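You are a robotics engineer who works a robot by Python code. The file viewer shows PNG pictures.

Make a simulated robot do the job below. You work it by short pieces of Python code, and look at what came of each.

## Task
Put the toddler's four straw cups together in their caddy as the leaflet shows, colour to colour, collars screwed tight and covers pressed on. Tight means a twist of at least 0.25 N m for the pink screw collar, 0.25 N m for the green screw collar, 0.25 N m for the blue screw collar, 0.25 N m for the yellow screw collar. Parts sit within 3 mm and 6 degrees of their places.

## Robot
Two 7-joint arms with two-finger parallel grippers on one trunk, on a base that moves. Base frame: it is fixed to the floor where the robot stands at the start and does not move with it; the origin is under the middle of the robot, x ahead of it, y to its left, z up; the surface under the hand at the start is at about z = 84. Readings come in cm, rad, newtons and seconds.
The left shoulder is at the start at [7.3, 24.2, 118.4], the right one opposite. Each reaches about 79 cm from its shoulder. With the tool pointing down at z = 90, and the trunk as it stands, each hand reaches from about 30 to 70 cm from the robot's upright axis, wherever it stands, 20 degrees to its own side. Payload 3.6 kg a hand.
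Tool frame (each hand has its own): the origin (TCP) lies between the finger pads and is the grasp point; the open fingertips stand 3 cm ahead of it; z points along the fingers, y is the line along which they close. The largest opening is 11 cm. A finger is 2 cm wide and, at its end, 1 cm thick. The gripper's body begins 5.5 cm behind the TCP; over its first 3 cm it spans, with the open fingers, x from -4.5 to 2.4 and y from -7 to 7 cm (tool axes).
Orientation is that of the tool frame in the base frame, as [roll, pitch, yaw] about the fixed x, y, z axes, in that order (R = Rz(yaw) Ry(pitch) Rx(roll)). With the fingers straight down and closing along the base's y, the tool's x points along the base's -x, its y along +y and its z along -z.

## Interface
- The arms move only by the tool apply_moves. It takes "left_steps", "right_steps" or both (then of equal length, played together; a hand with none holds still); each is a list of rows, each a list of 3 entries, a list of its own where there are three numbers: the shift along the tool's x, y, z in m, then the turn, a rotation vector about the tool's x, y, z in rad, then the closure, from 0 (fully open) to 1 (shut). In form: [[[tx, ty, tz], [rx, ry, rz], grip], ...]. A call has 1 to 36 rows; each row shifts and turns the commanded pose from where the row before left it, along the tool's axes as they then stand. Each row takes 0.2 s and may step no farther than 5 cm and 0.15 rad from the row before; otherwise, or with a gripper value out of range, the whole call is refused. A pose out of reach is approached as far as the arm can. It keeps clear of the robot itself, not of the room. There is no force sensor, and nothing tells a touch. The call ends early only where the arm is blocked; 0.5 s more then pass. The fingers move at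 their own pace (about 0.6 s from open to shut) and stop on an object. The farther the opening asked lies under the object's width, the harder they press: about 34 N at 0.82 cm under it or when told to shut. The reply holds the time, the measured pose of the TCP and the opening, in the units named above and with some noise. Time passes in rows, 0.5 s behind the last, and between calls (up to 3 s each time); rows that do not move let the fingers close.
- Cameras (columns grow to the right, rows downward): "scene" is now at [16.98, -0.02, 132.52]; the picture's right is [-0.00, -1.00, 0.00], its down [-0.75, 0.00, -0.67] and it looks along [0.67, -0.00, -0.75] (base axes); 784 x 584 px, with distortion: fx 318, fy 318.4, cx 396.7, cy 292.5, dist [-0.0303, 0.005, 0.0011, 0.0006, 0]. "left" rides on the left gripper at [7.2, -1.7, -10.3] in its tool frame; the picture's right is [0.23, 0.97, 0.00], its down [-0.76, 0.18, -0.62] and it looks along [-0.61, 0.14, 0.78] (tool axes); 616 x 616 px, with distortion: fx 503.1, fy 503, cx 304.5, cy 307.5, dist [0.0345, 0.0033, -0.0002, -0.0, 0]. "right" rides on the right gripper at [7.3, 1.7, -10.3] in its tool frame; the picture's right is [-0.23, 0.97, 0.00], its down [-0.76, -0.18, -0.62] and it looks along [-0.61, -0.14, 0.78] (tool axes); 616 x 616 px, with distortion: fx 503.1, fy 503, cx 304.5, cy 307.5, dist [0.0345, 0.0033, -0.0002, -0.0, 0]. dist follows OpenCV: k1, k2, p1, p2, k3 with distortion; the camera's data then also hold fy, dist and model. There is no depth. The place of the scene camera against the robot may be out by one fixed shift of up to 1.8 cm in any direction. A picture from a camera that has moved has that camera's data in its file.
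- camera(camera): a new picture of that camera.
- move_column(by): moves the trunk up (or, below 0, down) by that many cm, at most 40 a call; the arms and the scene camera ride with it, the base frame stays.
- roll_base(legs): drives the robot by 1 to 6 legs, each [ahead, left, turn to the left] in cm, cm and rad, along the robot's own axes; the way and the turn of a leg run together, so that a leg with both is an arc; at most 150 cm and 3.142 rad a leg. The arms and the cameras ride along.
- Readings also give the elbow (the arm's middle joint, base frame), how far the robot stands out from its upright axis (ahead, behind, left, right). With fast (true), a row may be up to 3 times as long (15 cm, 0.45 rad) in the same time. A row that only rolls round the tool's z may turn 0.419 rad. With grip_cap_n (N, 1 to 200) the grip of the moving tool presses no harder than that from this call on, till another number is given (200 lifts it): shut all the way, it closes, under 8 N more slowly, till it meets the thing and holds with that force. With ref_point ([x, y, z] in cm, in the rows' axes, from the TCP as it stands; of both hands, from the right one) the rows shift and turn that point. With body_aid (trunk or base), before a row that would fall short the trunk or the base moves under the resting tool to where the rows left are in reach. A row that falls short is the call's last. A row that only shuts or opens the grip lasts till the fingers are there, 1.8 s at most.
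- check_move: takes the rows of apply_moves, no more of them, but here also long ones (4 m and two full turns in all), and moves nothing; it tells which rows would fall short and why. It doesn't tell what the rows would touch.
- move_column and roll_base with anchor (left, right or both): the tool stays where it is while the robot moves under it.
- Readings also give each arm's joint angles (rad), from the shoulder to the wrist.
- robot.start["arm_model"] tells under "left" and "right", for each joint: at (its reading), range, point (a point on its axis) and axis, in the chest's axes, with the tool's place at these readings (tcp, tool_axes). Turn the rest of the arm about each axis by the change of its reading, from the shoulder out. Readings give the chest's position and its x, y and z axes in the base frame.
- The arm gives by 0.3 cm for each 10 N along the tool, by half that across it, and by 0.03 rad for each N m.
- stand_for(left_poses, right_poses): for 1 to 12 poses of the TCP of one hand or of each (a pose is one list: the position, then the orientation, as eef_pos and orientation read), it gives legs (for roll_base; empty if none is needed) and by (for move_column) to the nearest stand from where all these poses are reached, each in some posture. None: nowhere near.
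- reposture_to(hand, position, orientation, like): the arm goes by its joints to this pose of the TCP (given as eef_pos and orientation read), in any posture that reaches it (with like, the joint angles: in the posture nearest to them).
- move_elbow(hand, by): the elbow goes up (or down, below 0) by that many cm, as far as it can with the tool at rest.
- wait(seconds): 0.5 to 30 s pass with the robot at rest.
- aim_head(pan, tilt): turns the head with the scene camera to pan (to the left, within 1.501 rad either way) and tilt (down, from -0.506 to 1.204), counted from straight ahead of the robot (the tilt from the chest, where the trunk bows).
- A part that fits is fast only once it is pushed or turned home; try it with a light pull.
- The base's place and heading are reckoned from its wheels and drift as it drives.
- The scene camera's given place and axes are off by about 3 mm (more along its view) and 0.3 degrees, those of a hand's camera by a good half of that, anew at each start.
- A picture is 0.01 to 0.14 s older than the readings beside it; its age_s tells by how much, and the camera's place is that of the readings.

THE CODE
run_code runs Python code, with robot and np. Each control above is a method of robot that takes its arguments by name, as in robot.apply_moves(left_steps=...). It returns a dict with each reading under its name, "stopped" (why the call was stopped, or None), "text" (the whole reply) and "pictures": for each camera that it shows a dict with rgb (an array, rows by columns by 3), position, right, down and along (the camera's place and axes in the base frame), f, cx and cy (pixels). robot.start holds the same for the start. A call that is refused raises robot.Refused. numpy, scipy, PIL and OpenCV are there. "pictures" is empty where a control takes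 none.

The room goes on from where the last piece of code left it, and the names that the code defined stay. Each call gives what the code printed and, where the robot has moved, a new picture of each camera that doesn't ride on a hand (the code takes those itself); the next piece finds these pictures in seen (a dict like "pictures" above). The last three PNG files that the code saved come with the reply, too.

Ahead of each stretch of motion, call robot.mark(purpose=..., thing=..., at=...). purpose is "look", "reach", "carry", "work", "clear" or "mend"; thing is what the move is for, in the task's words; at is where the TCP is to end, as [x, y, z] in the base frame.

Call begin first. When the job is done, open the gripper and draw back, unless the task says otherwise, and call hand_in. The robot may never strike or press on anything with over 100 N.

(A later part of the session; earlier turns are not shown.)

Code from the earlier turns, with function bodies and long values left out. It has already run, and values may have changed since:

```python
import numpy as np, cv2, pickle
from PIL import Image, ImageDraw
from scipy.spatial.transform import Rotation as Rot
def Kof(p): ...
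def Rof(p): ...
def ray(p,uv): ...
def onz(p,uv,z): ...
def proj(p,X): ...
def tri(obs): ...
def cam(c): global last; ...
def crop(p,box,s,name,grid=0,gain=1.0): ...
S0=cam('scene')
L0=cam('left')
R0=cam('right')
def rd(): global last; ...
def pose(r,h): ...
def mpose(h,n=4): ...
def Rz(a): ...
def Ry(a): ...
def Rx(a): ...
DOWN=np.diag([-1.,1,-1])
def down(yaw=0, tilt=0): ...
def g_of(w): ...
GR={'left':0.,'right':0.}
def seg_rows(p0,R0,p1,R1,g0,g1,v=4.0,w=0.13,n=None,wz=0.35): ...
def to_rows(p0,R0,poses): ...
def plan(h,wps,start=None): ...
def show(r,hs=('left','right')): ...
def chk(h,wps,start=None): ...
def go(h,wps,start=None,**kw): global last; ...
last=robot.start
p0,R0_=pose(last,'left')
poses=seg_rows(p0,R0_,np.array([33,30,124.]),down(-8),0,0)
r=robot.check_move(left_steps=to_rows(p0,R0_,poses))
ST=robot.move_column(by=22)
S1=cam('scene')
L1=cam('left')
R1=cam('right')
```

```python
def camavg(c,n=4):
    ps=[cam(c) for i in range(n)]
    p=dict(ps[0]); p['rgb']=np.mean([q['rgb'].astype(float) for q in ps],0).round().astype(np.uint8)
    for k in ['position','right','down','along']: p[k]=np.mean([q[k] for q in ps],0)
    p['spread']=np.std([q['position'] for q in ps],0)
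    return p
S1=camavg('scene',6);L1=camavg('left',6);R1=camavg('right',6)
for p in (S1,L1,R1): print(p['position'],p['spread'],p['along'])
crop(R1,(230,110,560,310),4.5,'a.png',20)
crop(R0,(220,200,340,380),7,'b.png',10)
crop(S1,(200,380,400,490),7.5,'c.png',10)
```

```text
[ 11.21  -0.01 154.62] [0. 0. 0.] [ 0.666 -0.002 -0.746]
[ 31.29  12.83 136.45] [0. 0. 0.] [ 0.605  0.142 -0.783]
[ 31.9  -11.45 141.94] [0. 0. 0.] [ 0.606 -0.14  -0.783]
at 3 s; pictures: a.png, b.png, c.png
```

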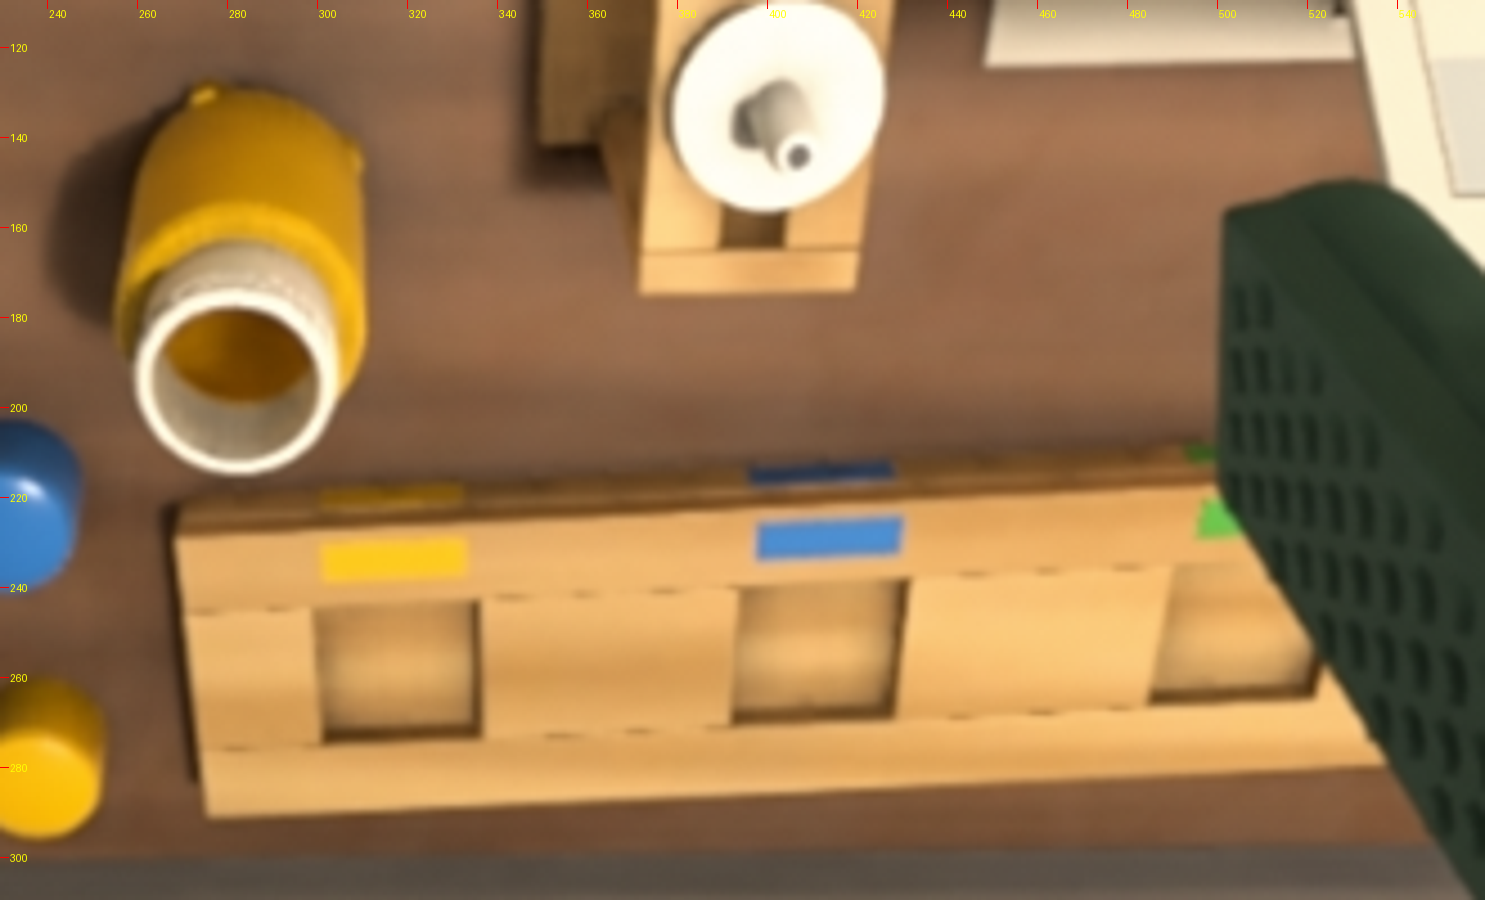

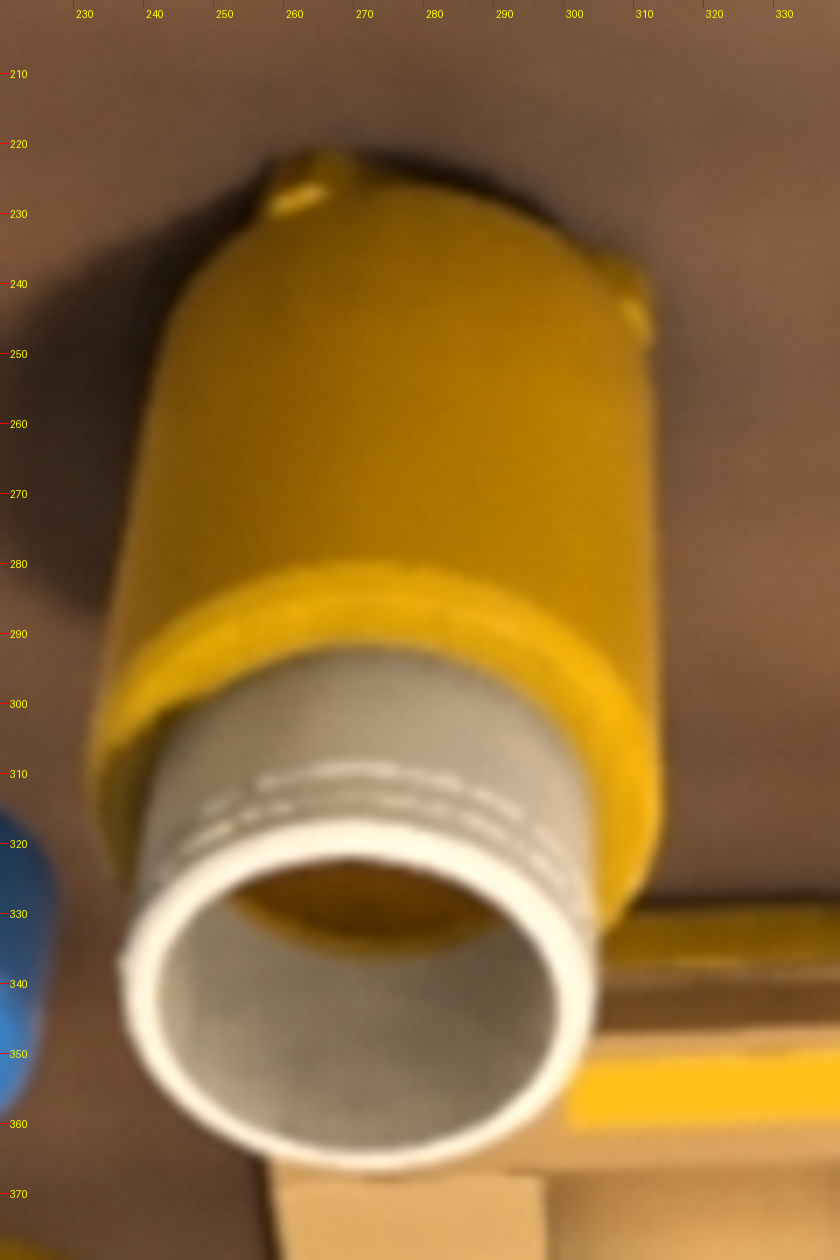

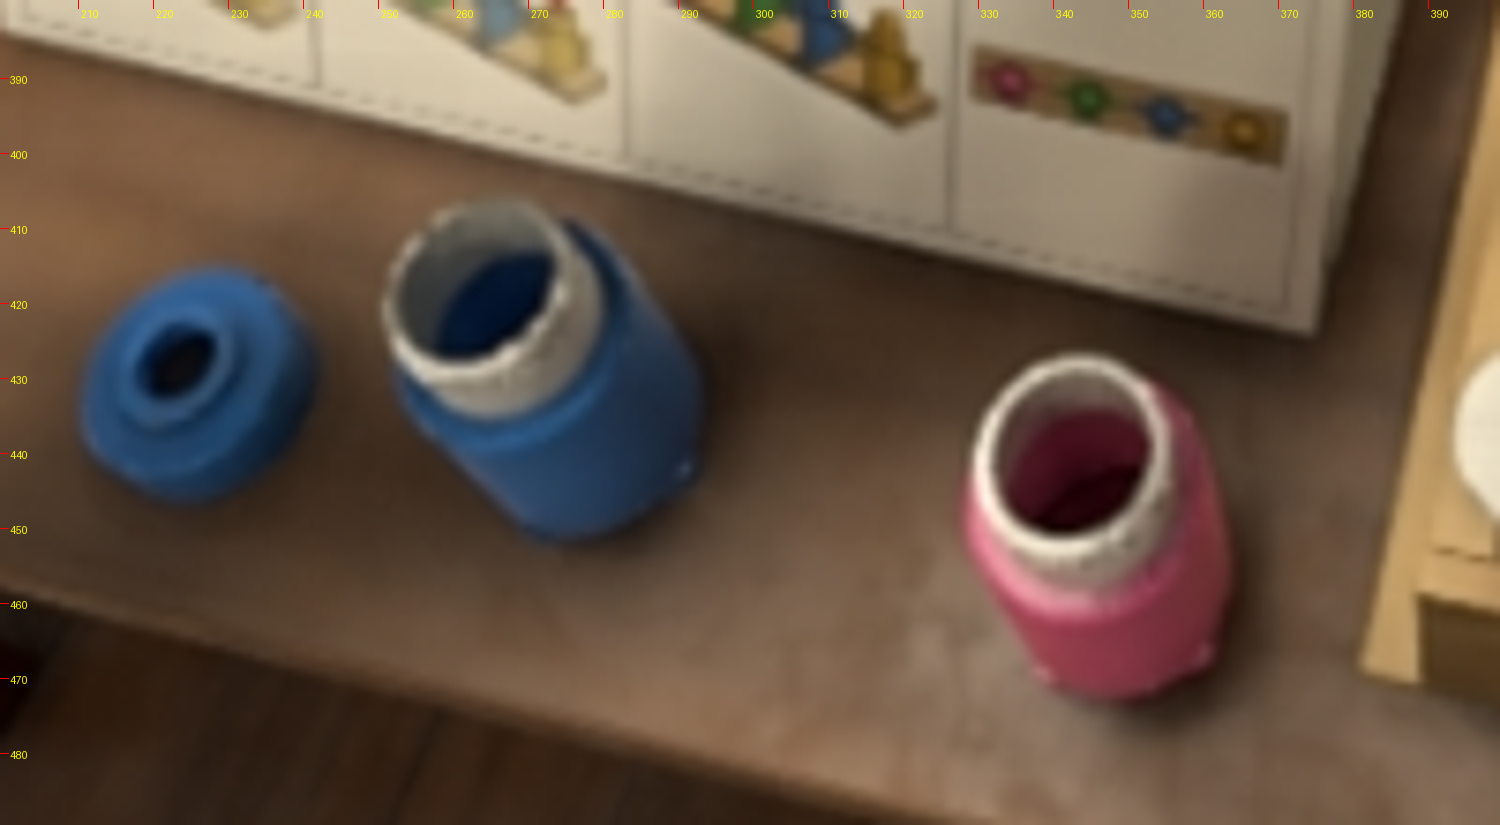

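```python
def c2(box,s): return lambda x,y:(box[0]+x/s-.5,box[1]+y/s-.5)
a=c2((230,110),4.5); h2=c2((0,0),2); b=c2((220,200),7)
print('ysock FR',tri([(R1,a(311,609)),(R0,b(546,1177))]))
print('ysock FL',tri([(R1,a(482,599)),(R0,h2(698,730))]))
print('bluesticker',tri([(R1,a(757,524)),(R0,h2(868,692))]),tri([(R1,a(904,516)),(R0,h2(958,690))]))
print('rack corner',tri([(R1,a(639,295)),(R0,h2(814,624))]),tri([(R1,a(856,290)),(R0,h2(960,622))]))
print('rack base corner',tri([(R1,a(540,145)),(R0,h2(738,481))]))
print('ycup top',tri([(R1,a(237,381)),(R0,b(360,993))]))
print('straw top',tri([(R1,a(798,156)),(R0,h2(940,579))]),tri([(R1,h2(828,125)),(R0,h2(990,353))]))
print('ycollar top',tri([(R1,h2(590,146)),(R0,h2(582,312))]))
print('table corner',tri([(R1,h2(308,602)),(R0,h2(215,842))]))
l25=lambda x,y:(615-(x/2.5-.5),615-(y/2.5-.5))
print('leaf TR',tri([(S1,h2(779,582)),(S0,h2(773,406))]))
print('leaf BR',tri([(S1,h2(751,849)),(S0,h2(733,825))]))
print('leaf BL',tri([(S1,h2(400,770)),(S0,h2(254,716)),(L1,l25(90,1168))]))
print('leaf TL?',onz(S1,h2(372,516),105))
for z in (85.5,86,86.5):
    print(z,[onz(R1,a(*q),z)[:2] for q in [(311,609),(482,599),(482,739),(322,745),(738,586),(912,577),(895,719),(730,726),(1172,565),(1147,705),(1316,698),(174,537),(207,817)]])
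```

```text
ysock FR (array([ 64.569, -19.79 ,  86.589]), [[-0.1, -0.0], [0.1, 0.0]])
ysock FL (array([ 65.488, -15.046,  86.35 ]), [[-0.3, 0.0], [0.5, -0.0]])
bluesticker (array([64.909, -7.132, 86.267]), [[-0.0, 0.0], [0.1, -0.0]]) (array([65.438, -3.21 , 86.521]), [[-0.2, 0.1], [0.3, -0.1]])
rack corner (array([54.125, -9.616, 93.628]), [[0.1, -0.0], [-0.2, 0.0]]) (array([55.079, -4.875, 93.71 ]), [[0.2, -0.1], [-0.3, 0.1]])
rack base corner (array([ 53.916, -11.189,  84.038]), [[-0.2, 0.0], [0.2, -0.0]])
ycup top (array([ 53.401, -18.769,  95.112]), [[-0.4, -0.0], [0.6, 0.1]])
straw top (array([50.342, -6.234, 97.115]), [[0.2, -0.1], [-0.3, 0.1]]) (array([43.571, -5.056, 97.507]), [[0.8, -0.7], [-1.4, 1.0]])
ycollar top (array([ 44.926, -15.53 ,  85.54 ]), [[-0.1, -0.0], [0.2, 0.0]])
table corner (array([ 70.551, -43.017,  83.824]), [[-0.7, -0.2], [0.9, 0.3]])
leaf TR (array([ 50.328,   1.246, 111.36 ]), [[0.3, -0.0], [-0.5, 0.0]])
leaf BR (array([36.567,  4.834, 81.934]), [[-0.1, 0.1], [0.1, -0.1]])
leaf BL (array([43.603, 44.676, 86.795]), [[2.5, 0.1], [1.3, -0.4], [7.5, 0.2]])
leaf TL? [ 66.727  49.667 105.   ]
85.5 [array([ 65.216, -19.941]), array([ 66.006, -15.057]), array([ 70.819, -15.971]), array([ 69.94, -20.73]), array([67.251, -7.822]), array([68.088, -2.954]), array([72.91 , -3.794]), array([72.042, -8.626]), array([69.38 ,  4.233]), array([74.105,  3.51 ]), array([74.986,  8.342]), array([ 62.043, -23.165]), array([ 71.774, -24.828])]
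86 [array([ 64.921, -19.865]), array([ 65.704, -15.025]), array([ 70.474, -15.931]), array([ 69.603, -20.647]), array([66.938, -7.854]), array([67.767, -3.029]), array([72.547, -3.862]), array([71.686, -8.651]), array([69.048,  4.094]), array([73.732,  3.377]), array([74.604,  8.167]), array([ 61.776, -23.061]), array([ 71.421, -24.71 ])]
86.5 [array([ 64.626, -19.79 ]), array([ 65.402, -14.993]), array([ 70.129, -15.891]), array([ 69.266, -20.565]), array([66.624, -7.886]), array([67.447, -3.104]), array([72.184, -3.929]), array([71.331, -8.676]), array([68.716,  3.955]), array([73.358,  3.245]), array([74.223,  7.992]), array([ 61.509, -22.958]), array([ 71.068, -24.591])]
at 3 s; pictures: none, as the robot has not moved
```

```python
AM=robot.start['arm_model']
def fk_chest(h,q):
    m=AM[h]; R=np.eye(3); t=np.zeros(3); pts=[];axs=[]
    for i in range(7):
        a=np.array(m['axis'][i],float);a/=np.linalg.norm(a); p=np.array(m['point'][i],float)
        pts.append(R@p+t); axs.append(R@a)
        Ri=Rot.from_rotvec(a*(q[i]-m['at'][i])).as_matrix()
        t=t+R@(p-Ri@p); R=R@Ri
    T=np.array(m['tool_axes'],float).T
    U,_,Vt=np.linalg.svd(T);T=U@Vt
    return R@np.array(m['tcp'])+t,R@T,np.array(pts),np.array(axs)
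def chest(r):
    C=np.array(r['chest axes'],float).T; U,_,Vt=np.linalg.svd(C)
    return np.array(r['chest position'],float),U@Vt
def fk(h,q,ch):
    c,C=ch; p,R,pts,axs=fk_chest(h,q)
    return c+C@p,C@R,c+pts@C.T,axs@C.T
for r in (robot.start,ST):
    for h in ('left','right'):
        p,R,pts,axs=fk(h,r[h+'_joint angles'],chest(r)); print(h,p,r[h+'_eef_pos'],Rot.from_matrix(R).as_euler('xyz'),pts[3],r[h+'_elbow'],pts[5])
def eul(R): return Rot.from_matrix(R).as_euler('xyz').tolist()
def P(p,R): return list(map(float,p))+eul(R)
socks=dict(yellow=(67.55,-17.8),blue=(69.6,-5.85),green=(71.7,6.1),pink=(73.75,18.1))
for k,s in socks.items():
    for h in ('left','right'):
        try:
            r=robot.stand_for(**{h+'_poses':[P([*s,95],down(-10)),P([*s,104],down(-10))]}); print(k,h,r['text'])
        except Exception as e: print(k,h,e)
print('floor corner',onz(S1,(555,365),0), 'table FL',onz(S1,(2,402),84),'FR',onz(S1,(571,548),84),'BR',onz(S1,(545,296),84),'BL',onz(S1,(166,242),84))
print('wall/floor right',onz(S1,(529,580),0),onz(S1,(529,545),0))
```

```text
left [ 38.394  14.389 104.082] [38.56, 14.62, 104.01] [-3.141 -0.     3.141] [ 32.508  42.562 119.768] [32.39, 42.62, 119.88] [ 38.398  14.414 123.081]
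right [ 38.946 -13.222 109.847] [39.03, -13.1, 109.71] [-3.141  0.    -3.14 ] [ 31.032 -41.039 130.052] [31.09, -40.87, 130.12] [ 38.934 -13.214 128.845]
left [ 38.461  14.458 125.902] [38.55, 14.44, 125.96] [ 3.141 -0.003  3.141] [ 28.162  41.418 146.748] [28.06, 41.38, 146.54] [ 38.522  14.45  144.901]
right [ 39.068 -13.183 131.737] [39.13, -13.16, 131.85] [ 3.141 -0.002 -3.141] [ 27.611 -39.74  151.841] [27.49, -39.88, 151.96] [ 39.1   -13.19  150.735]
yellow left legs: [[0.0, 0.0, -1.047]]
by: -30.0
yellow right legs: [[7.5, 7.5, 0.0], [0.0, 0.0, 0.262]]
by: -20.0
blue left legs: [[0.0, 0.0, -1.047]]
by: -20.0
blue right legs: [[15.0, 15.0, 0.0], [0.0, 0.0, 0.262]]
by: -10.0
green left legs: [[0.0, 0.0, -1.047]]
by: -20.0
green right legs: [[15.0, 15.0, 0.0], [0.0, 0.0, 0.524]]
by: -10.0
pink left legs: [[15.0, 15.0, 0.0], [0.0, 0.0, -0.524]]
by: -10.0
pink right legs: [[15.0, 22.5, 0.0], [0.0, 0.0, 0.524]]
by: -10.0
floor corner [ 96.19  -86.501   0.   ] table FL [40.209 92.802 84.   ] FR [ 14.11  -30.635  84.   ] BR [ 72.792 -44.129  84.   ] BL [98.484 81.491 84.   ]
wall/floor right [  8.492 -48.331   0.   ] [ 18.716 -51.062   0.   ]
at 3 s; pictures: scene
```

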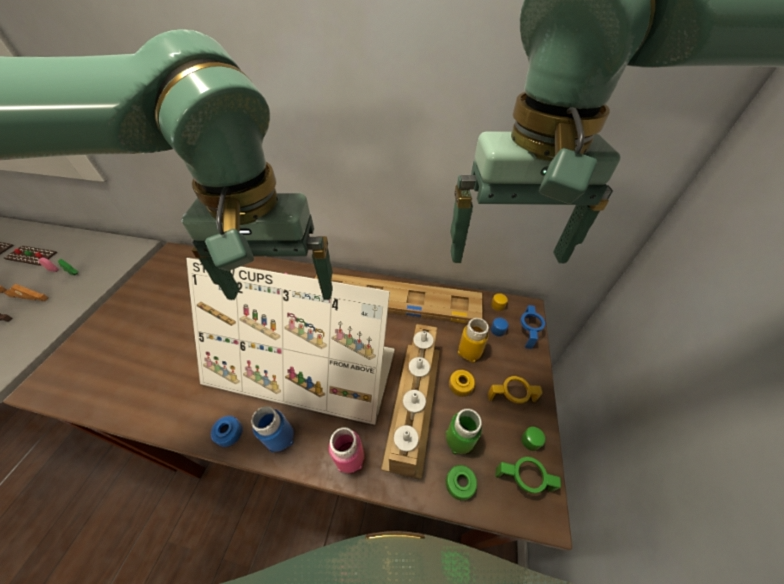

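```python
crop(S0,(370,230,670,540),4.5,'a.png',20)
crop(S1,(370,270,590,520),5.5,'b.png',20)
crop(R1,(100,0,340,310),4.5,'c.png',20)
```

```text
at 3 s; pictures: a.png, b.png, c.png
```

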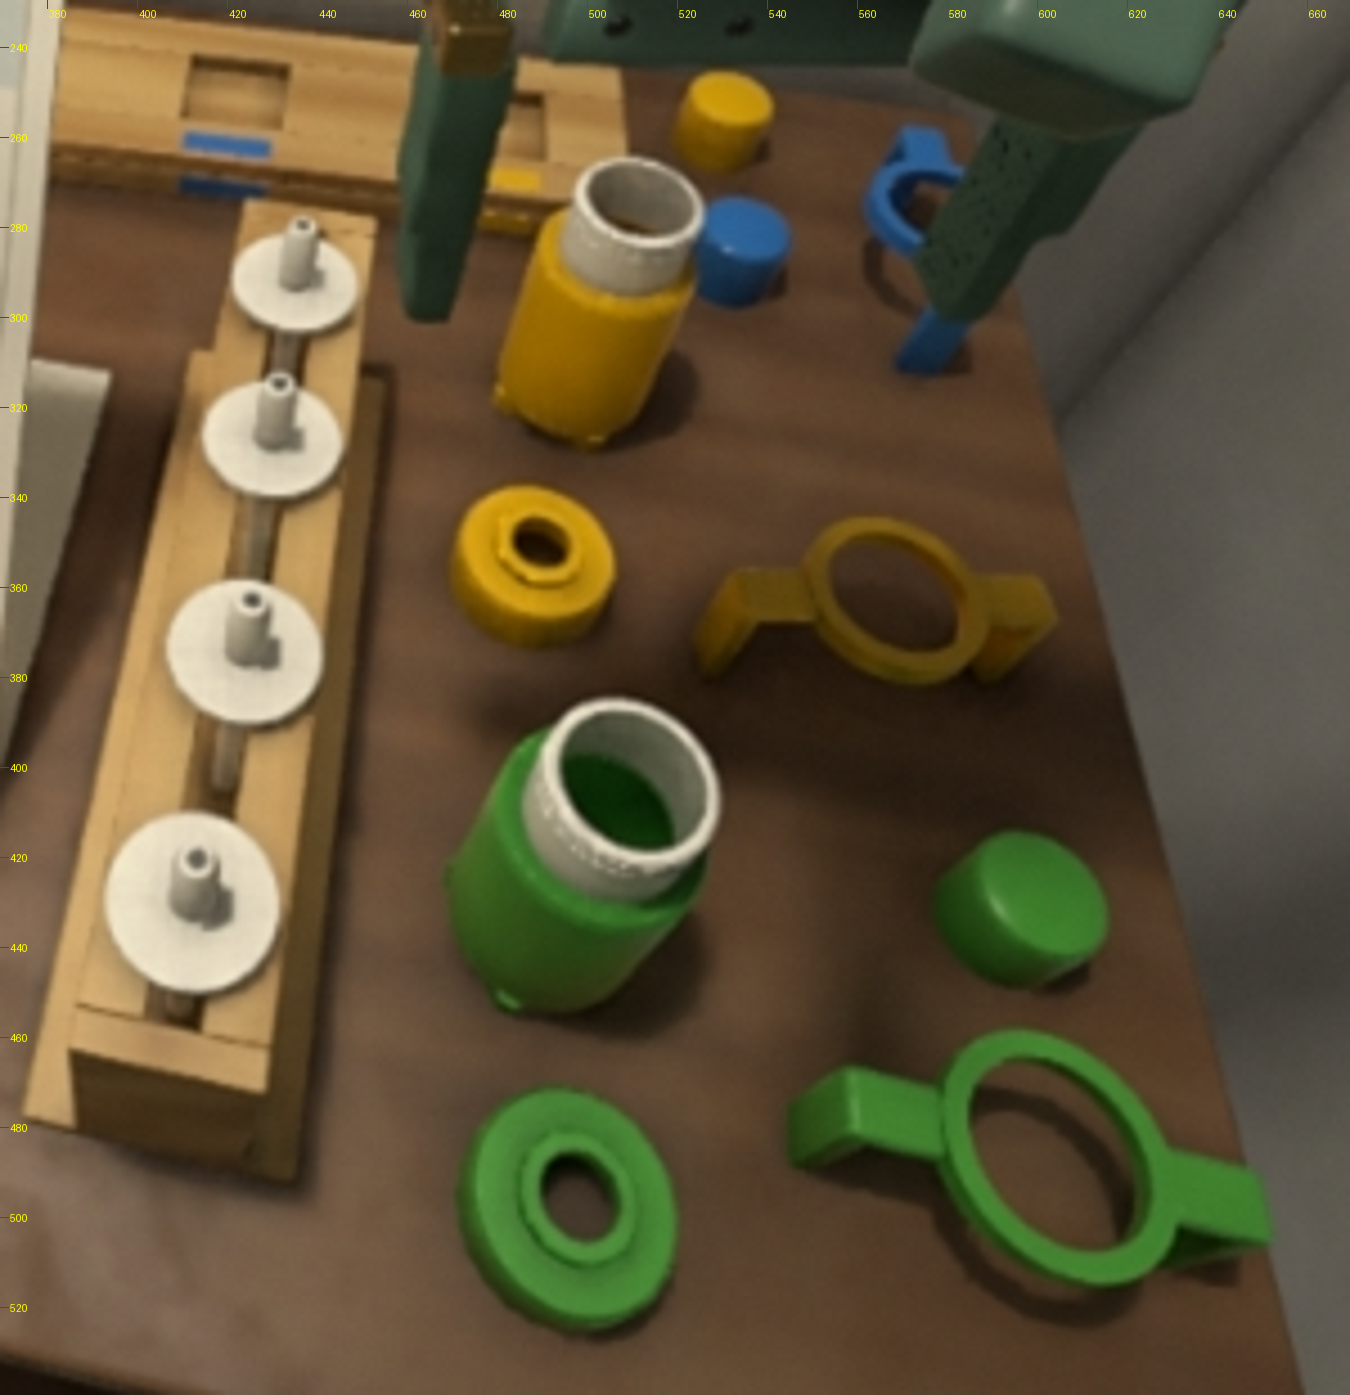

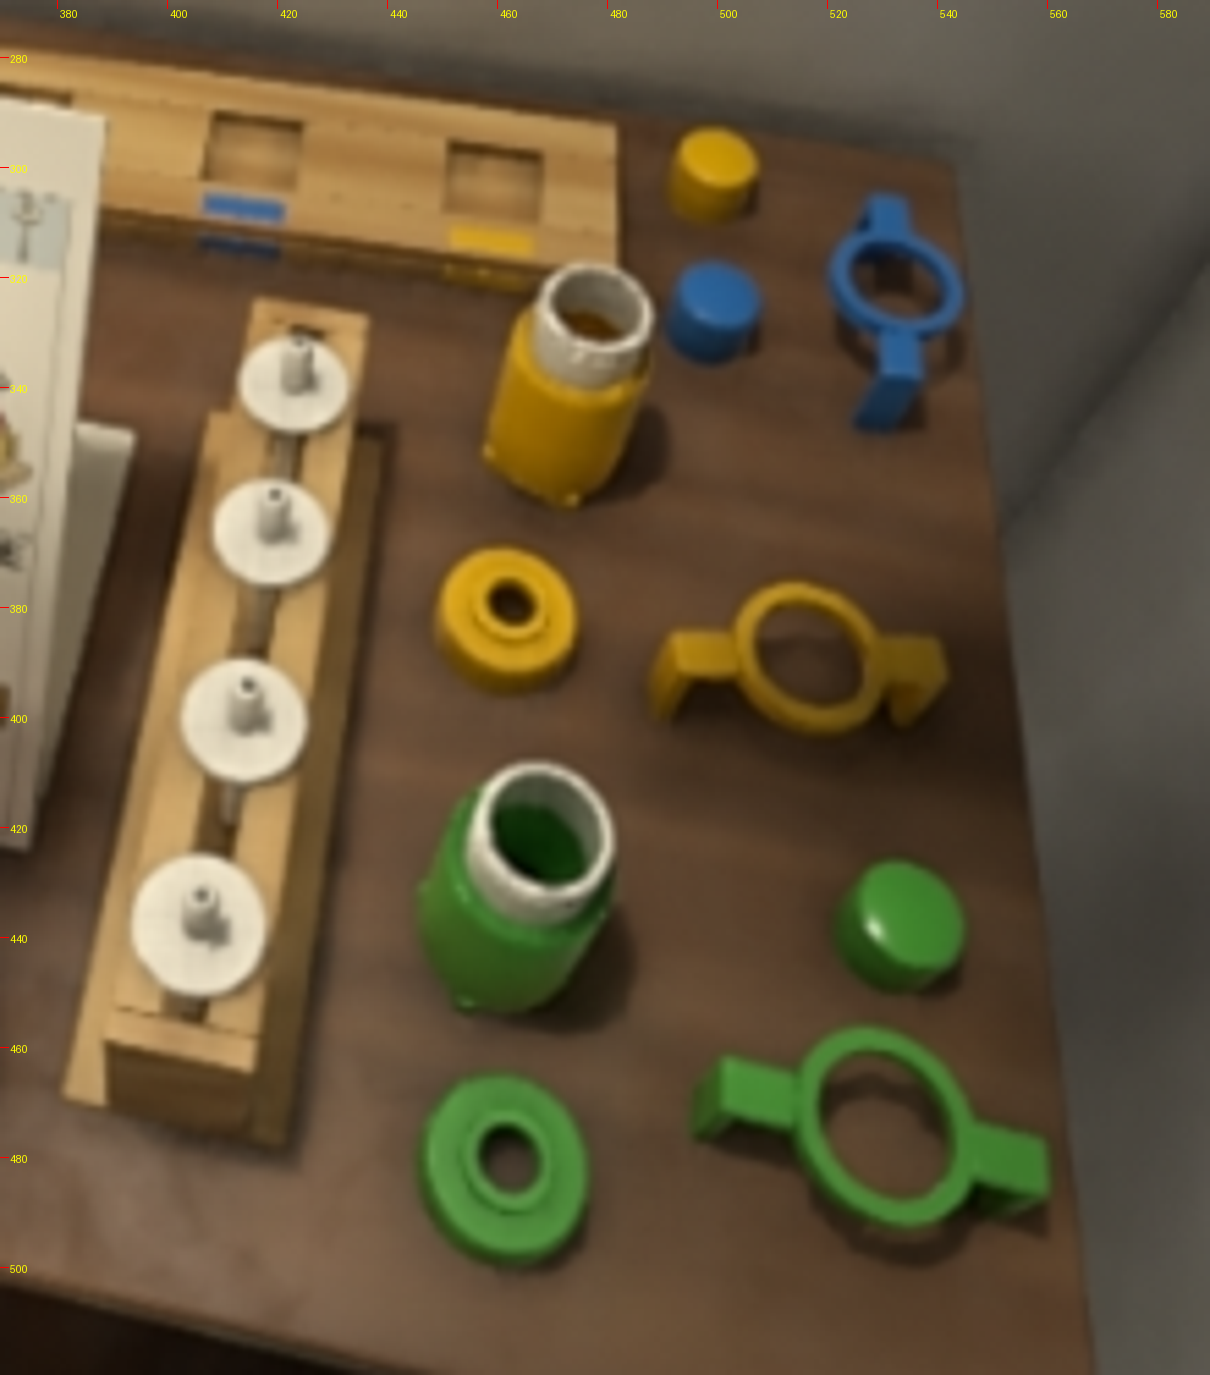

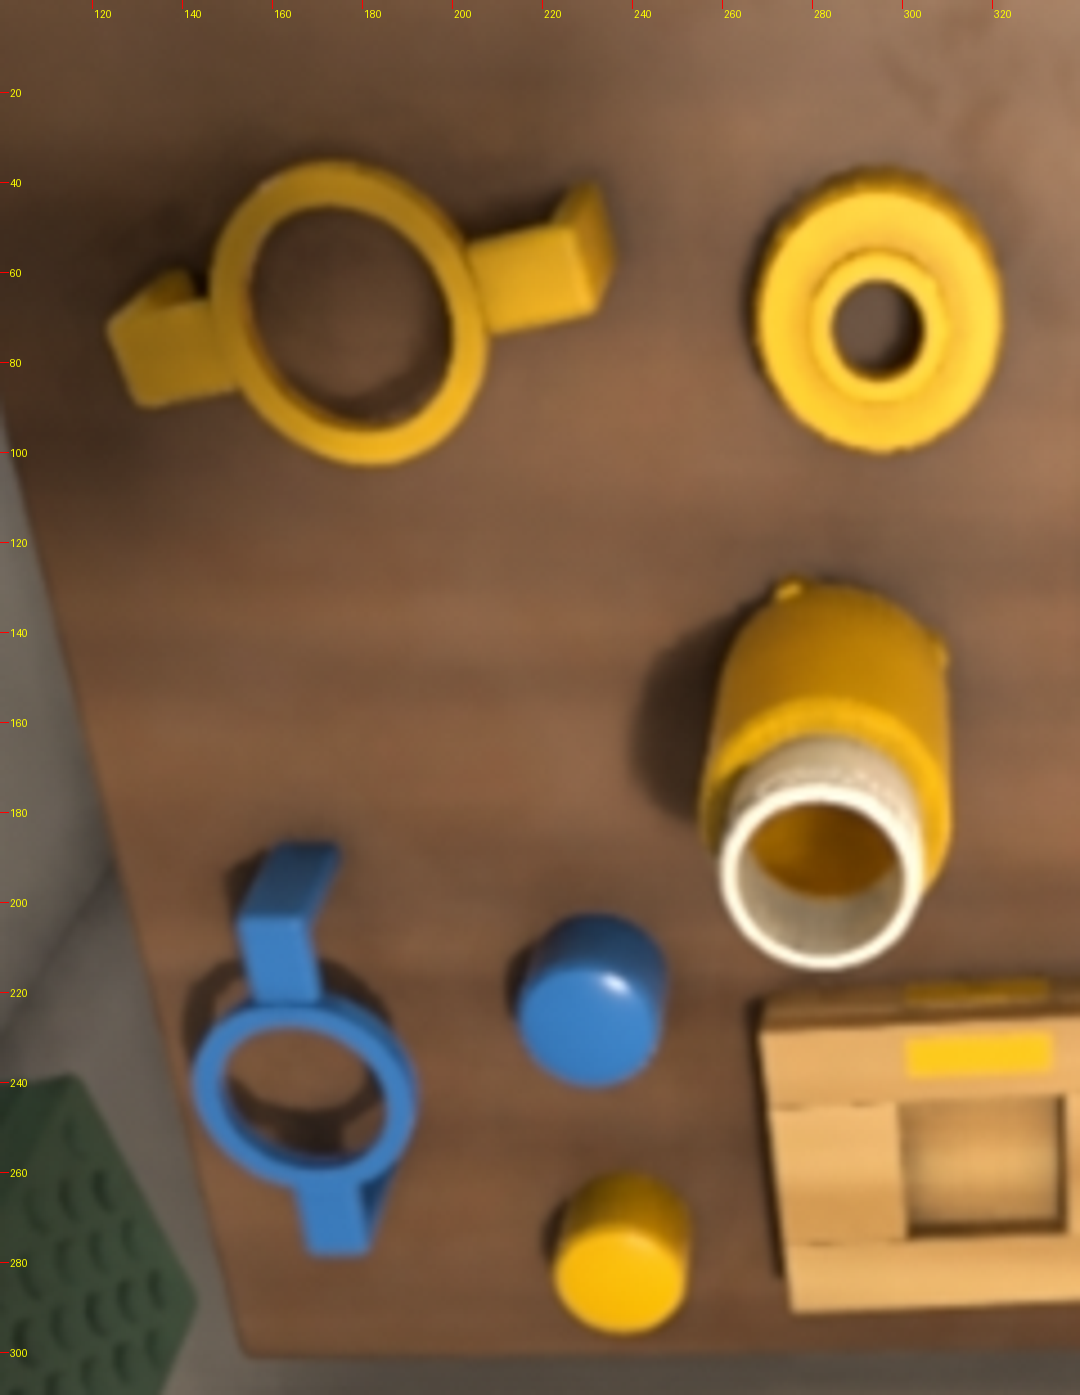

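```python
from scipy.optimize import least_squares
sa=c2((370,230),4.5); sb=c2((370,270),5.5); rc=c2((100,0),4.5)
V=dict(S0=S0,S1=S1,R0=R0,R1=R1,L0=L0,L1=L1)
C={
'straw4':dict(S0=sa(302,225),S1=sb(300,339),R1=a(798,156),R0=h2(940,579),L1=l25(1531,1207)),
'straw3':dict(S0=sa(280,382),S1=sb(275,494),R1=h2(828,125),R0=h2(990,353),L1=l25(1515,1428)),
'straw2':dict(S0=sa(252,600),S1=sb(248,684)),
'straw1':dict(S0=sa(197,859),S1=sb(202,895)),
'rackR':dict(S0=sa(377,218),S1=sb(370,316),R1=a(639,295),R0=h2(814,624)),
'rackL':dict(S0=sa(245,199),S1=sb(254,298),R1=a(856,290),R0=h2(960,622)),
'bBL':dict(S0=sa(191,56),S1=sb(214,111),R1=a(895,719)),
'bBR':dict(S0=sa(290,64),S1=sb(304,121),R1=a(730,726)),
'bFL':dict(S0=sa(181,121),S1=sb(203,180),R1=a(912,577)),
'bFR':dict(S0=sa(283,130),S1=sb(296,191),R1=a(738,586)),
'yBL':dict(S1=sb(450,139),R1=a(482,739)),
'yBR':dict(S1=sb(543,151),R1=a(322,745),S0=sa(545,93)),
'yFL':dict(S1=sb(444,211),R1=a(482,599),R0=h2(698,730)),
'yFR':dict(S1=sb(540,223),R1=a(311,609),R0=b(546,1177),S0=sa(546,161)),
'cadBR':dict(S1=sb(617,124),R1=a(207,817)),
'ycup':dict(S0=sa(639,203),S1=sb(595,304),R1=a(237,381),R0=b(360,993)),
'ycol':dict(S0=sa(540,543),S1=sb(511,602),R1=rc(879,330),R0=h2(582,312)),
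'leafbase':dict(S0=sa(111,372),S1=sb(135,432),R1=a(985,68)),
'leafTR':dict(S1=sb(105,117),S0=h2(773,406)),
'yr1':dict(S0=sa(733,571),S1=sb(670,633),R1=rc(595,312),R0=h2(388,312)),
'yr2':dict(S0=sa(752,621),S1=sb(686,675),R1=rc(572,226),R0=h2(358,259)),
'yr3':dict(S0=sa(1033,575),S1=sb(935,639),R1=rc(138,407),R0=h2(82,368)),
'yr4':dict(S0=sa(1057,619),S1=sb(947,678),R1=rc(106,325),R0=h2(58,322)),
'tabBR':dict(S1=sb(957,163),R1=rc(243,1355),R0=h2(215,842)),
'gcup':dict(S0=sa(630,783),S1=sb(545,827)),
'gcol':dict(S0=sa(580,1198),S1=sb(511,1158)),
'leafBL':dict(S1=h2(400,770),S0=h2(254,716),L1=l25(90,1168)),
'leafX':dict(L0=h2(496,569),L1=l25(859,1246),S1=h2(657,715),S0=h2(597,630)),
}
def corr(p,x):
    # x: shift (3) and turn (3) in the camera's own axes
    R=Rof(p); q=dict(p); q['position']=np.array(p['position'])+R@x[:3]
    R2=R@Rot.from_rotvec(x[3:6]).as_matrix(); q['right'],q['down'],q['along']=R2.T; return q
names=list(C)
X0=np.array([tri([(V[k],uv) for k,uv in C[n].items()])[0] for n in names])
def res(x):
    cs={'S':x[0:6],'R':x[6:12],'L':x[12:18]}
    W={k:corr(v,cs[k[0]]) for k,v in V.items()}
    X=x[18:].reshape(-1,3); r=[]
    for n,p in zip(names,X):
        for k,uv in C[n].items(): r+=list((proj(W[k],p)[0]-uv)/0.4)
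    r+=list(x[0:3]/1.0)+list(x[3:6]/0.005)+list(x[6:9]/.15)+list(x[9:12]/.003)+list(x[12:15]/.15)+list(x[15:18]/.003)
    return np.array(r)
s=least_squares(res,np.r_[np.zeros(18),X0.ravel()],loss='soft_l1')
print(s.x[:18].reshape(3,6)*[1,1,1,57.3,57.3,57.3],np.sqrt(np.mean(s.fun**2)))
CAL={'scene':s.x[0:6].copy(),'right':s.x[6:12].copy(),'left':s.x[12:18].copy()}
cs={'S':s.x[0:6],'R':s.x[6:12],'L':s.x[12:18]}
W={k:corr(v,cs[k[0]]) for k,v in V.items()}
PT=dict(zip(names,s.x[18:].reshape(-1,3)))
for n in names: print(n,PT[n],{k:np.round(proj(W[k],PT[n])[0]-uv,1).tolist() for k,uv in C[n].items()})
```

```text
[[-0.002  0.163  1.15  -0.577  0.416 -0.011]
 [ 0.022  0.131 -0.083  0.409 -0.148 -0.065]
 [-0.001 -0.135  0.055 -0.037 -0.067 -0.099]] 0.9920211313613242
straw4 [49.83  -6.364 97.639] {'S0': [0.4, 0.0], 'S1': [-0.0, 0.6], 'R1': [-0.1, -0.3], 'R0': [0.0, 0.4], 'L1': [0.2, -0.0]}
straw3 [43.345 -5.058 97.691] {'S0': [-0.1, 0.1], 'S1': [0.0, -0.4], 'R1': [1.6, 0.3], 'R0': [-0.2, -0.2], 'L1': [-0.2, -0.0]}
straw2 [36.135 -3.756 97.751] {'S0': [0.0, 0.0], 'S1': [-0.1, -0.0]}
straw1 [29.142 -1.993 98.508] {'S0': [0.1, 0.1], 'S1': [-0.2, -0.1]}
rackR [53.57  -9.69  94.099] {'S0': [-0.3, -0.1], 'S1': [-0.3, -0.1], 'R1': [0.1, -0.3], 'R0': [-0.3, 0.1]}
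rackL [54.589 -4.993 94.06 ] {'S0': [-0.0, -0.2], 'S1': [-0.0, -0.4], 'R1': [0.1, -0.1], 'R0': [-0.1, -0.1]}
bBL [71.664 -4.035 86.552] {'S0': [0.2, 0.1], 'S1': [-0.3, -0.2], 'R1': [0.0, -0.0]}
bBR [70.627 -8.739 86.87 ] {'S0': [0.2, 0.3], 'S1': [0.3, 0.0], 'R1': [0.3, 0.1]}
bFL [66.738 -3.289 86.891] {'S0': [-0.1, -0.3], 'S1': [-0.4, 0.0], 'R1': [-0.3, -0.1]}
bFR [65.898 -7.98  86.999] {'S0': [0.1, 0.1], 'S1': [0.1, 0.1], 'R1': [0.2, 0.1]}
yBL [ 69.333 -15.92   86.987] {'S1': [-0.1, -0.1], 'R1': [-0.0, -0.0]}
yBR [ 68.476 -20.53   87.011] {'S1': [0.1, 0.0], 'R1': [0.0, 0.0], 'S0': [0.0, 0.0]}
yFL [ 64.863 -15.084  86.677] {'S1': [-0.2, 0.2], 'R1': [-0.3, 0.0], 'R0': [0.1, 0.1]}
yFR [ 64.032 -19.765  86.834] {'S1': [0.2, 0.1], 'R1': [0.3, 0.1], 'R0': [0.0, -0.0], 'S0': [0.3, 0.1]}
cadBR [ 70.019 -24.443  87.329] {'S1': [-0.1, -0.0], 'R1': [-0.0, -0.0]}
ycup [ 52.927 -18.731  95.495] {'S0': [-0.3, 0.1], 'S1': [0.0, 0.7], 'R1': [-0.1, -0.0], 'R0': [-0.0, 0.2]}
ycol [ 44.27  -15.441  86.875] {'S0': [-0.2, 0.2], 'S1': [-0.1, 0.1], 'R1': [0.1, -0.4], 'R0': [-0.1, 0.6]}
leafbase [54.095 -0.056 84.256] {'S0': [-0.1, 0.1], 'S1': [0.1, -0.3], 'R1': [0.0, -0.0]}
leafTR [ 49.958   0.904 110.576] {'S1': [0.2, -0.0], 'S0': [-0.1, 0.0]}
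yr1 [ 42.196 -21.304  88.549] {'S0': [-0.2, -0.2], 'S1': [0.3, -0.4], 'R1': [-0.3, 0.0], 'R0': [0.1, -0.1]}
yr2 [ 40.473 -21.615  88.307] {'S0': [0.3, -0.4], 'S1': [0.1, 0.0], 'R1': [-3.7, 0.1], 'R0': [1.1, -0.3]}
yr3 [ 41.71  -31.692  88.83 ] {'S0': [1.2, 0.3], 'S1': [0.2, -0.4], 'R1': [-0.2, -0.7], 'R0': [0.6, 0.3]}
yr4 [ 40.123 -31.659  88.753] {'S0': [-0.2, 0.1], 'S1': [-0.1, -0.3], 'R1': [0.2, 0.3], 'R0': [-0.2, -0.2]}
tabBR [ 70.13  -43.03   83.841] {'S1': [-0.5, 0.5], 'R1': [-0.5, 0.0], 'R0': [0.1, 0.1]}
gcup [ 32.234 -13.589  95.063] {'S0': [-0.1, -0.2], 'S1': [0.1, 0.3]}
gcol [ 24.141 -12.693  86.585] {'S0': [0.0, -0.1], 'S1': [-0.0, 0.1]}
leafBL [44.208 45.082 84.661] {'S1': [0.4, -0.6], 'S0': [-0.1, 0.4], 'L1': [0.0, 0.0]}
leafX [44.19  13.221 96.788] {'L0': [0.1, -0.1], 'L1': [-0.3, 0.1], 'S1': [0.4, 0.7], 'S0': [-0.4, -0.6]}
at 3 s; pictures: none, as the robot has not moved
```

```python
s0,s1,r0,r1,l0,l1=[W[k] for k in ('S0','S1','R0','R1','L0','L1')]
sc=c2((200,380),7.5)
print('bluecup',onz(s1,sc(478,290),95.3),onz(s0,h2(385,801),95.3))
print('pinkcup',onz(s1,sc(1072,450),95.3),onz(s0,h2(624,869),95.3))
print('greencup',onz(s1,sb(545,827),95.3),onz(s0,sa(630,783),95.3))
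print('bluecollar',onz(s1,sc(177,362),86.7),onz(s0,h2(292,832),86.7))
print('green ring',tri([(s0,sa(1059,1157)),(s1,sb(887,1126))]),'handles',onz(s0,sa(857,1097),88.5),onz(s0,sa(1263,1210),88.5))
print('blue ring',tri([(r1,rc(303,1097)),(s1,sb(898,283))]),'handles',onz(r1,rc(271,917),88.5),onz(r1,rc(337,1253),88.5))
print('blue cover',tri([(r1,rc(590,1028)),(s1,sb(717,293)),(s0,sa(745,228))]))
print('yellow cover',tri([(r1,rc(621,1281)),(s1,sb(717,157)),(s0,sa(730,97))]))
print('green cover',tri([(s1,sb(912,912)),(s0,sa(1045,892))]))
print('pink ring tip',onz(l1,l25(630,620),88.5))
print('leaf top',onz(s1,h2(372,516),110.6),onz(l1,l25(235,500),110.6),onz(l1,l25(1330,890),110.6))
print('table',onz(s1,(2,402),84),onz(s1,(571,548),84),onz(s1,(166,242),84))
print('caddy left far corner',onz(l1,l25(797,641),86.8),'pink sock far',onz(l1,l25(841,691),86.8),onz(l1,l25(928,719),86.8),'green',onz(l1,l25(1063,759),86.8),onz(l1,l25(1158,787),86.8))
print('corner rays'); 
for p,uv in [(s1,sb(1005,530)),(s1,(770,75)),(s0,sa(1065,420)),(s0,(780,90)),(r1,rc(112,875)),(r1,rc(0,1035))]:
    d=ray(p,uv)[0]; print(p['position'][:2],np.degrees(np.arctan2(d[1],d[0])))
print('floor line',onz(s1,(529,580),0),onz(s1,(529,545),0),onz(s1,(519,580),0))
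crop(S1,(440,480,600,584),7,'a.png',20,gain=2)
crop(S1,(0,20,260,330),4,'b.png',20)
```

```text
bluecup [32.615 23.839 95.3  ] [32.61  23.827 95.3  ]
pinkcup [28.938  9.013 95.3  ] [28.821  9.036 95.3  ]
greencup [ 32.209 -13.523  95.3  ] [ 32.118 -13.504  95.3  ]
bluecollar [33.679 35.145 86.7  ] [33.862 35.26  86.7  ]
green ring (array([ 24.515, -24.927,  88.827]), [[-0.0, -0.0], [0.0, 0.0]]) handles [ 26.087 -20.179  88.5  ] [ 23.25  -30.004  88.5  ]
blue ring (array([ 59.204, -35.29 ,  88.494]), [[-0.3, -0.0], [-0.2, -0.0]]) handles [ 54.024 -33.949  88.5  ] [ 64.26  -36.328  88.5  ]
blue cover (array([ 59.586, -27.326,  87.194]), [[0.1, -0.0], [0.1, 0.0], [-0.1, -0.0]])
yellow cover (array([ 67.738, -29.027,  87.426]), [[0.2, 0.1], [-0.0, -0.0], [0.2, 0.1]])
green cover (array([ 31.722, -28.302,  87.468]), [[0.0, 0.0], [-0.0, -0.0]])
pink ring tip [76.428 31.437 88.5  ]
leaf top [ 58.999  41.926 110.6  ] [ 57.758  36.353 110.6  ] [ 50.55    3.619 110.6  ]
table [39.862 89.991 84.   ] [ 13.875 -30.674  84.   ] [96.022 78.118 84.   ]
caddy left far corner [78.563 22.723 86.8  ] pink sock far [75.502 19.656 86.8  ] [74.608 14.873 86.8  ] green [73.508  7.823 86.8  ] [72.776  3.093 86.8  ]
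corner rays
[11.854 -0.01 ] -46.200015181184924
[11.854 -0.01 ] -46.066335112989165
[17.624 -0.02 ] -49.24136080316982
[17.624 -0.02 ] -47.72209940751389
[ 31.955 -11.44 ] -52.26087544344669
[ 31.955 -11.44 ] -52.52407382237619
floor line [  7.371 -48.956   0.   ] [ 17.534 -51.694   0.   ] [  7.434 -45.296   0.   ]
at 3 s; pictures: a.png, b.png
```

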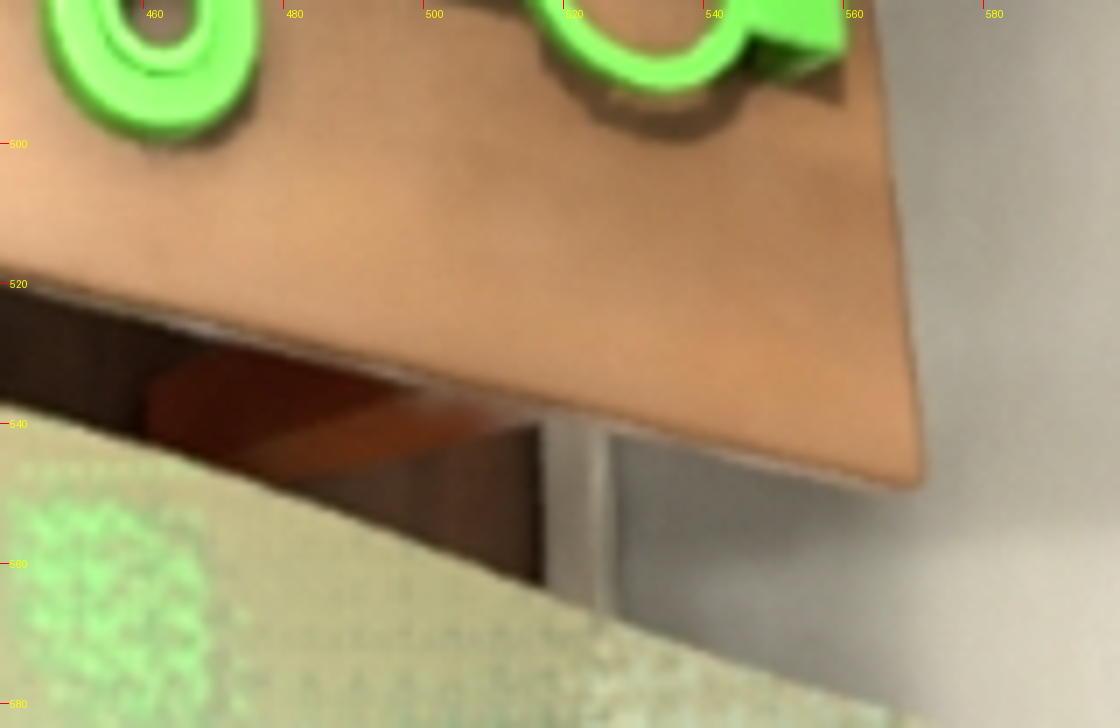

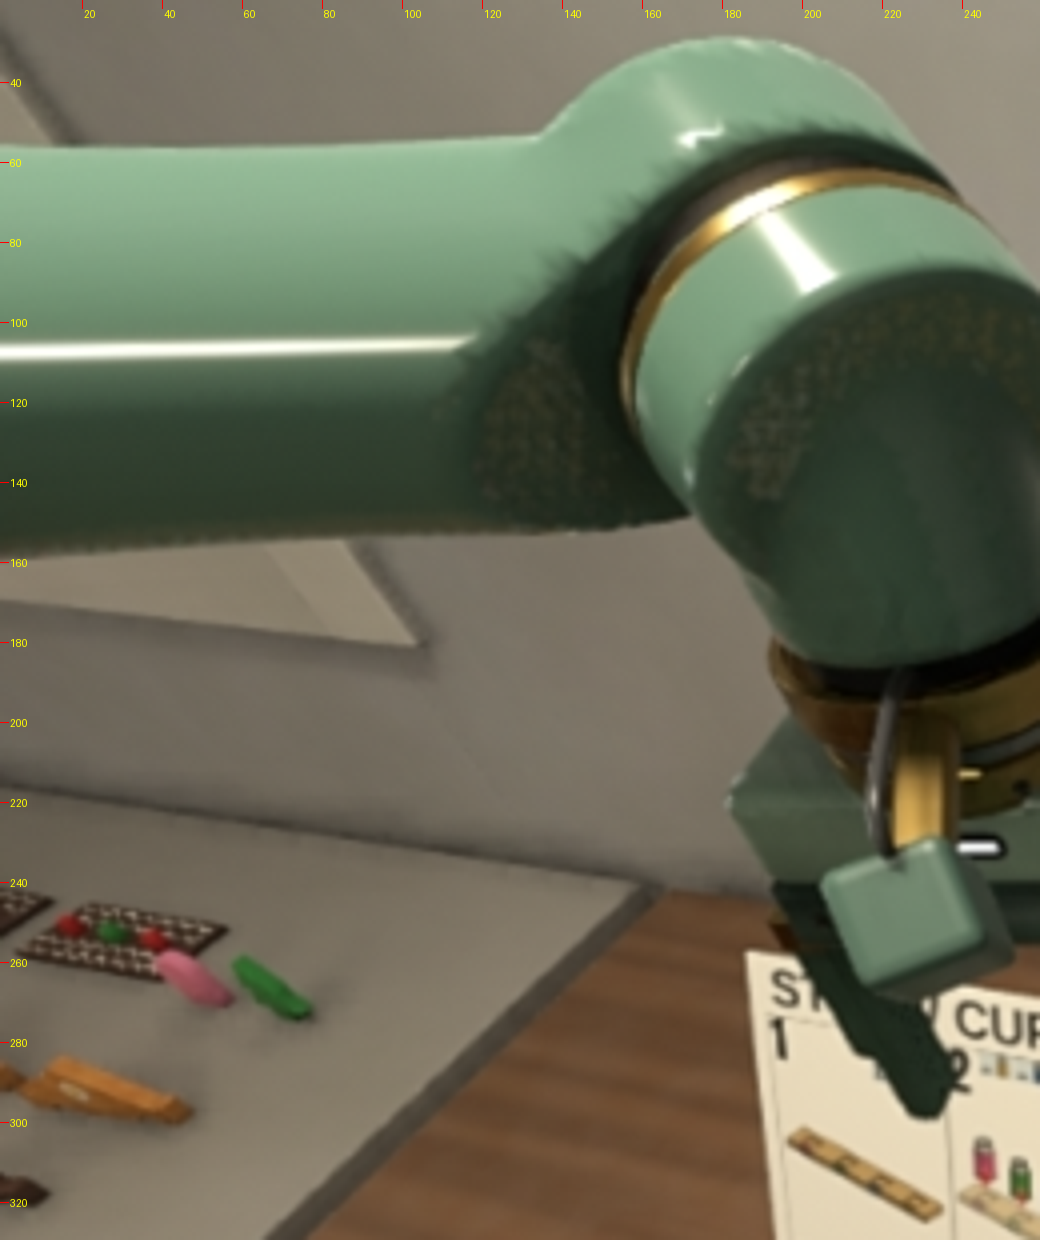

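```python
TH=-12.1
def room(u,v): return (Rz(TH)@np.array([u,v,0.]))[:2]
def toroom(p): return (Rz(-TH)@np.array([p[0],p[1],0.]))[:2]
def stand(**kw):
    try: r=robot.stand_for(**kw)
    except Exception as e: return str(e)
    return r
for z in (100,120):
  for u in (65,70,75,80,85,90,100):
    r=stand(left_poses=[P([*room(u,45),z],down(-12))])
    legs=r.get('legs') if isinstance(r,dict) else r
    print(z,u,r['text'].replace('\n',' '), toroom(legs[0][:2]) if legs else None)
```

```text
100 65 legs: [[7.5, 7.5, 0.0], [0.0, 0.0, -0.524]] by: -20.0 [5.761 8.906]
100 70 legs: [[15.0, 15.0, 0.0], [0.0, 0.0, -0.524]] by: -10.0 [11.522 17.811]
100 75 legs: [[15.0, 15.0, 0.0], [0.0, 0.0, -1.047]] by: -10.0 [11.522 17.811]
100 80 legs: [[15.0, 15.0, 0.0], [0.0, 0.0, -1.047]] by: -10.0 [11.522 17.811]
100 85 legs: [[15.0, 15.0, 0.0], [0.0, 0.0, -1.047]] by: -10.0 [11.522 17.811]
100 90 legs: None by: None None
100 100 legs: None by: None None
120 65 legs: [[15.0, 15.0, 0.0], [0.0, 0.0, -0.262]] by: -10.0 [11.522 17.811]
120 70 legs: [[15.0, 15.0, 0.0], [0.0, 0.0, -0.524]] by: -10.0 [11.522 17.811]
120 75 legs: [[15.0, 15.0, 0.0], [0.0, 0.0, -1.047]] by: -10.0 [11.522 17.811]
120 80 legs: [[15.0, 15.0, 0.0], [0.0, 0.0, -1.047]] by: -10.0 [11.522 17.811]
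120 85 legs: [[15.0, 15.0, 0.0], [0.0, 0.0, -1.047]] by: -10.0 [11.522 17.811]
120 90 legs: None by: None None
120 100 legs: None by: None None
at 3 s; pictures: scene
```

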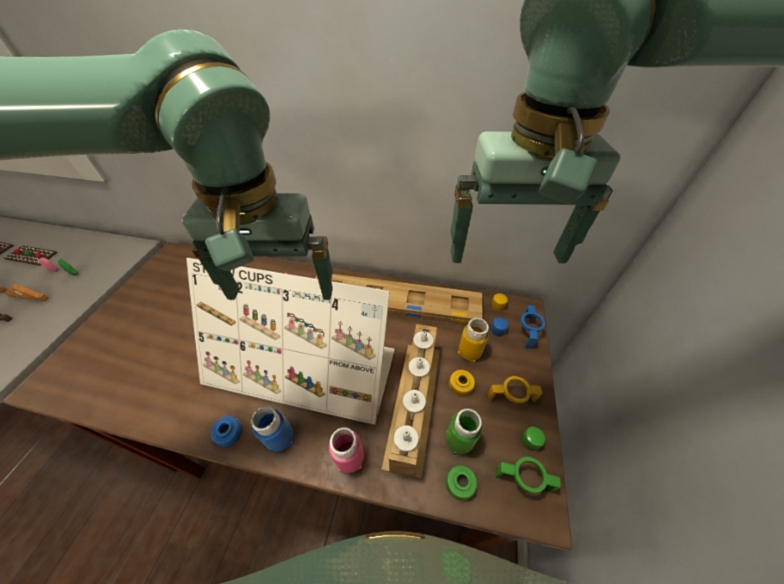

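```python
def sq(tag,**kw):
    r=stand(**kw)
    if isinstance(r,str): print(tag,r); return
    legs=r.get('legs')
    print(tag,r['text'].replace('\n',' '), toroom(legs[0][:2]) if legs else None)
for z in (87,95):
  for u in (62,66,70,73,76,79):
    sq((z,u),left_poses=[P([*room(u,42),z],down(-12))],right_poses=[P([*room(u,-6),z],down(-12))])
def PR(u,v,z,yaw=0): return P([*room(u,v),z],down(TH+yaw))
socksR=[PR(69,-3.4,95),PR(68.5,8.5,95),PR(68,20.6,95),PR(68,20.6,112)]
sq('3 sockets R',right_poses=socksR)
sq('3 sockets R + far parts',right_poses=socksR+[PR(65.3,-22,90),PR(72.3,-14.2,87.5)])
sq('4 sockets R + far parts',right_poses=socksR+[PR(67.5,32.6,95),PR(65.3,-22,90),PR(72.3,-14.2,87.5)])
near=[PR(34.3,-6.5,94),PR(26.2,-7.4,87.3),PR(29.2,-19.2,90),PR(36.9,-21,87.5),PR(29.1,4.1,99)]
sq('near',right_poses=near)
sq('3 sockets + near',right_poses=socksR+near)
sq('3 sockets + near + far',right_poses=socksR+near+[PR(65.3,-22,90),PR(72.3,-14.2,87.5)])
sq('left: cups',left_poses=[PR(26.9,30.1,94),PR(26.4,14.9,94),PR(68.5,8.5,95),PR(67.5,32.6,95)])
sq('right: cups',right_poses=[PR(26.9,30.1,94),PR(26.4,14.9,94),PR(68.5,8.5,95),PR(67.5,32.6,95)])
```

```text
(87, 62) legs: [] by: -50.0 None
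(87, 66) legs: [] by: -50.0 None
(87, 70) legs: None by: None None
(87, 73) legs: None by: None None
(87, 76) legs: None by: None None
(87, 79) legs: None by: None None
(95, 62) legs: [[15.0, 15.0, 0.0], [0.0, 0.0, -0.262]] by: -10.0 [11.522 17.811]
(95, 66) legs: [[15.0, 15.0, 0.0], [0.0, 0.0, -0.262]] by: -10.0 [11.522 17.811]
(95, 70) legs: None by: None None
(95, 73) legs: None by: None None
(95, 76) legs: None by: None None
(95, 79) legs: None by: None None
3 sockets R legs: [[15.0, 22.5, 0.0], [0.0, 0.0, 0.262]] by: -10.0 [ 9.95  25.144]
3 sockets R + far parts legs: [[7.5, 7.5, 0.0], [0.0, 0.0, 0.524]] by: -20.0 [5.761 8.906]
4 sockets R + far parts legs: [[15.0, 15.0, 0.0], [0.0, 0.0, 0.524]] by: -10.0 [11.522 17.811]
near legs: [] by: 0.0 None
3 sockets + near legs: [[7.5, 7.5, 0.0], [0.0, 0.0, 1.571]] by: 0.0 [5.761 8.906]
3 sockets + near + far legs: None by: None None
left: cups legs: [[7.5, 7.5, 0.0], [0.0, 0.0, -1.571]] by: 0.0 [5.761 8.906]
right: cups legs: [[7.5, 15.0, 0.0], [0.0, 0.0, 1.047]] by: 0.0 [ 4.189 16.239]
at 3 s; pictures: scene
```

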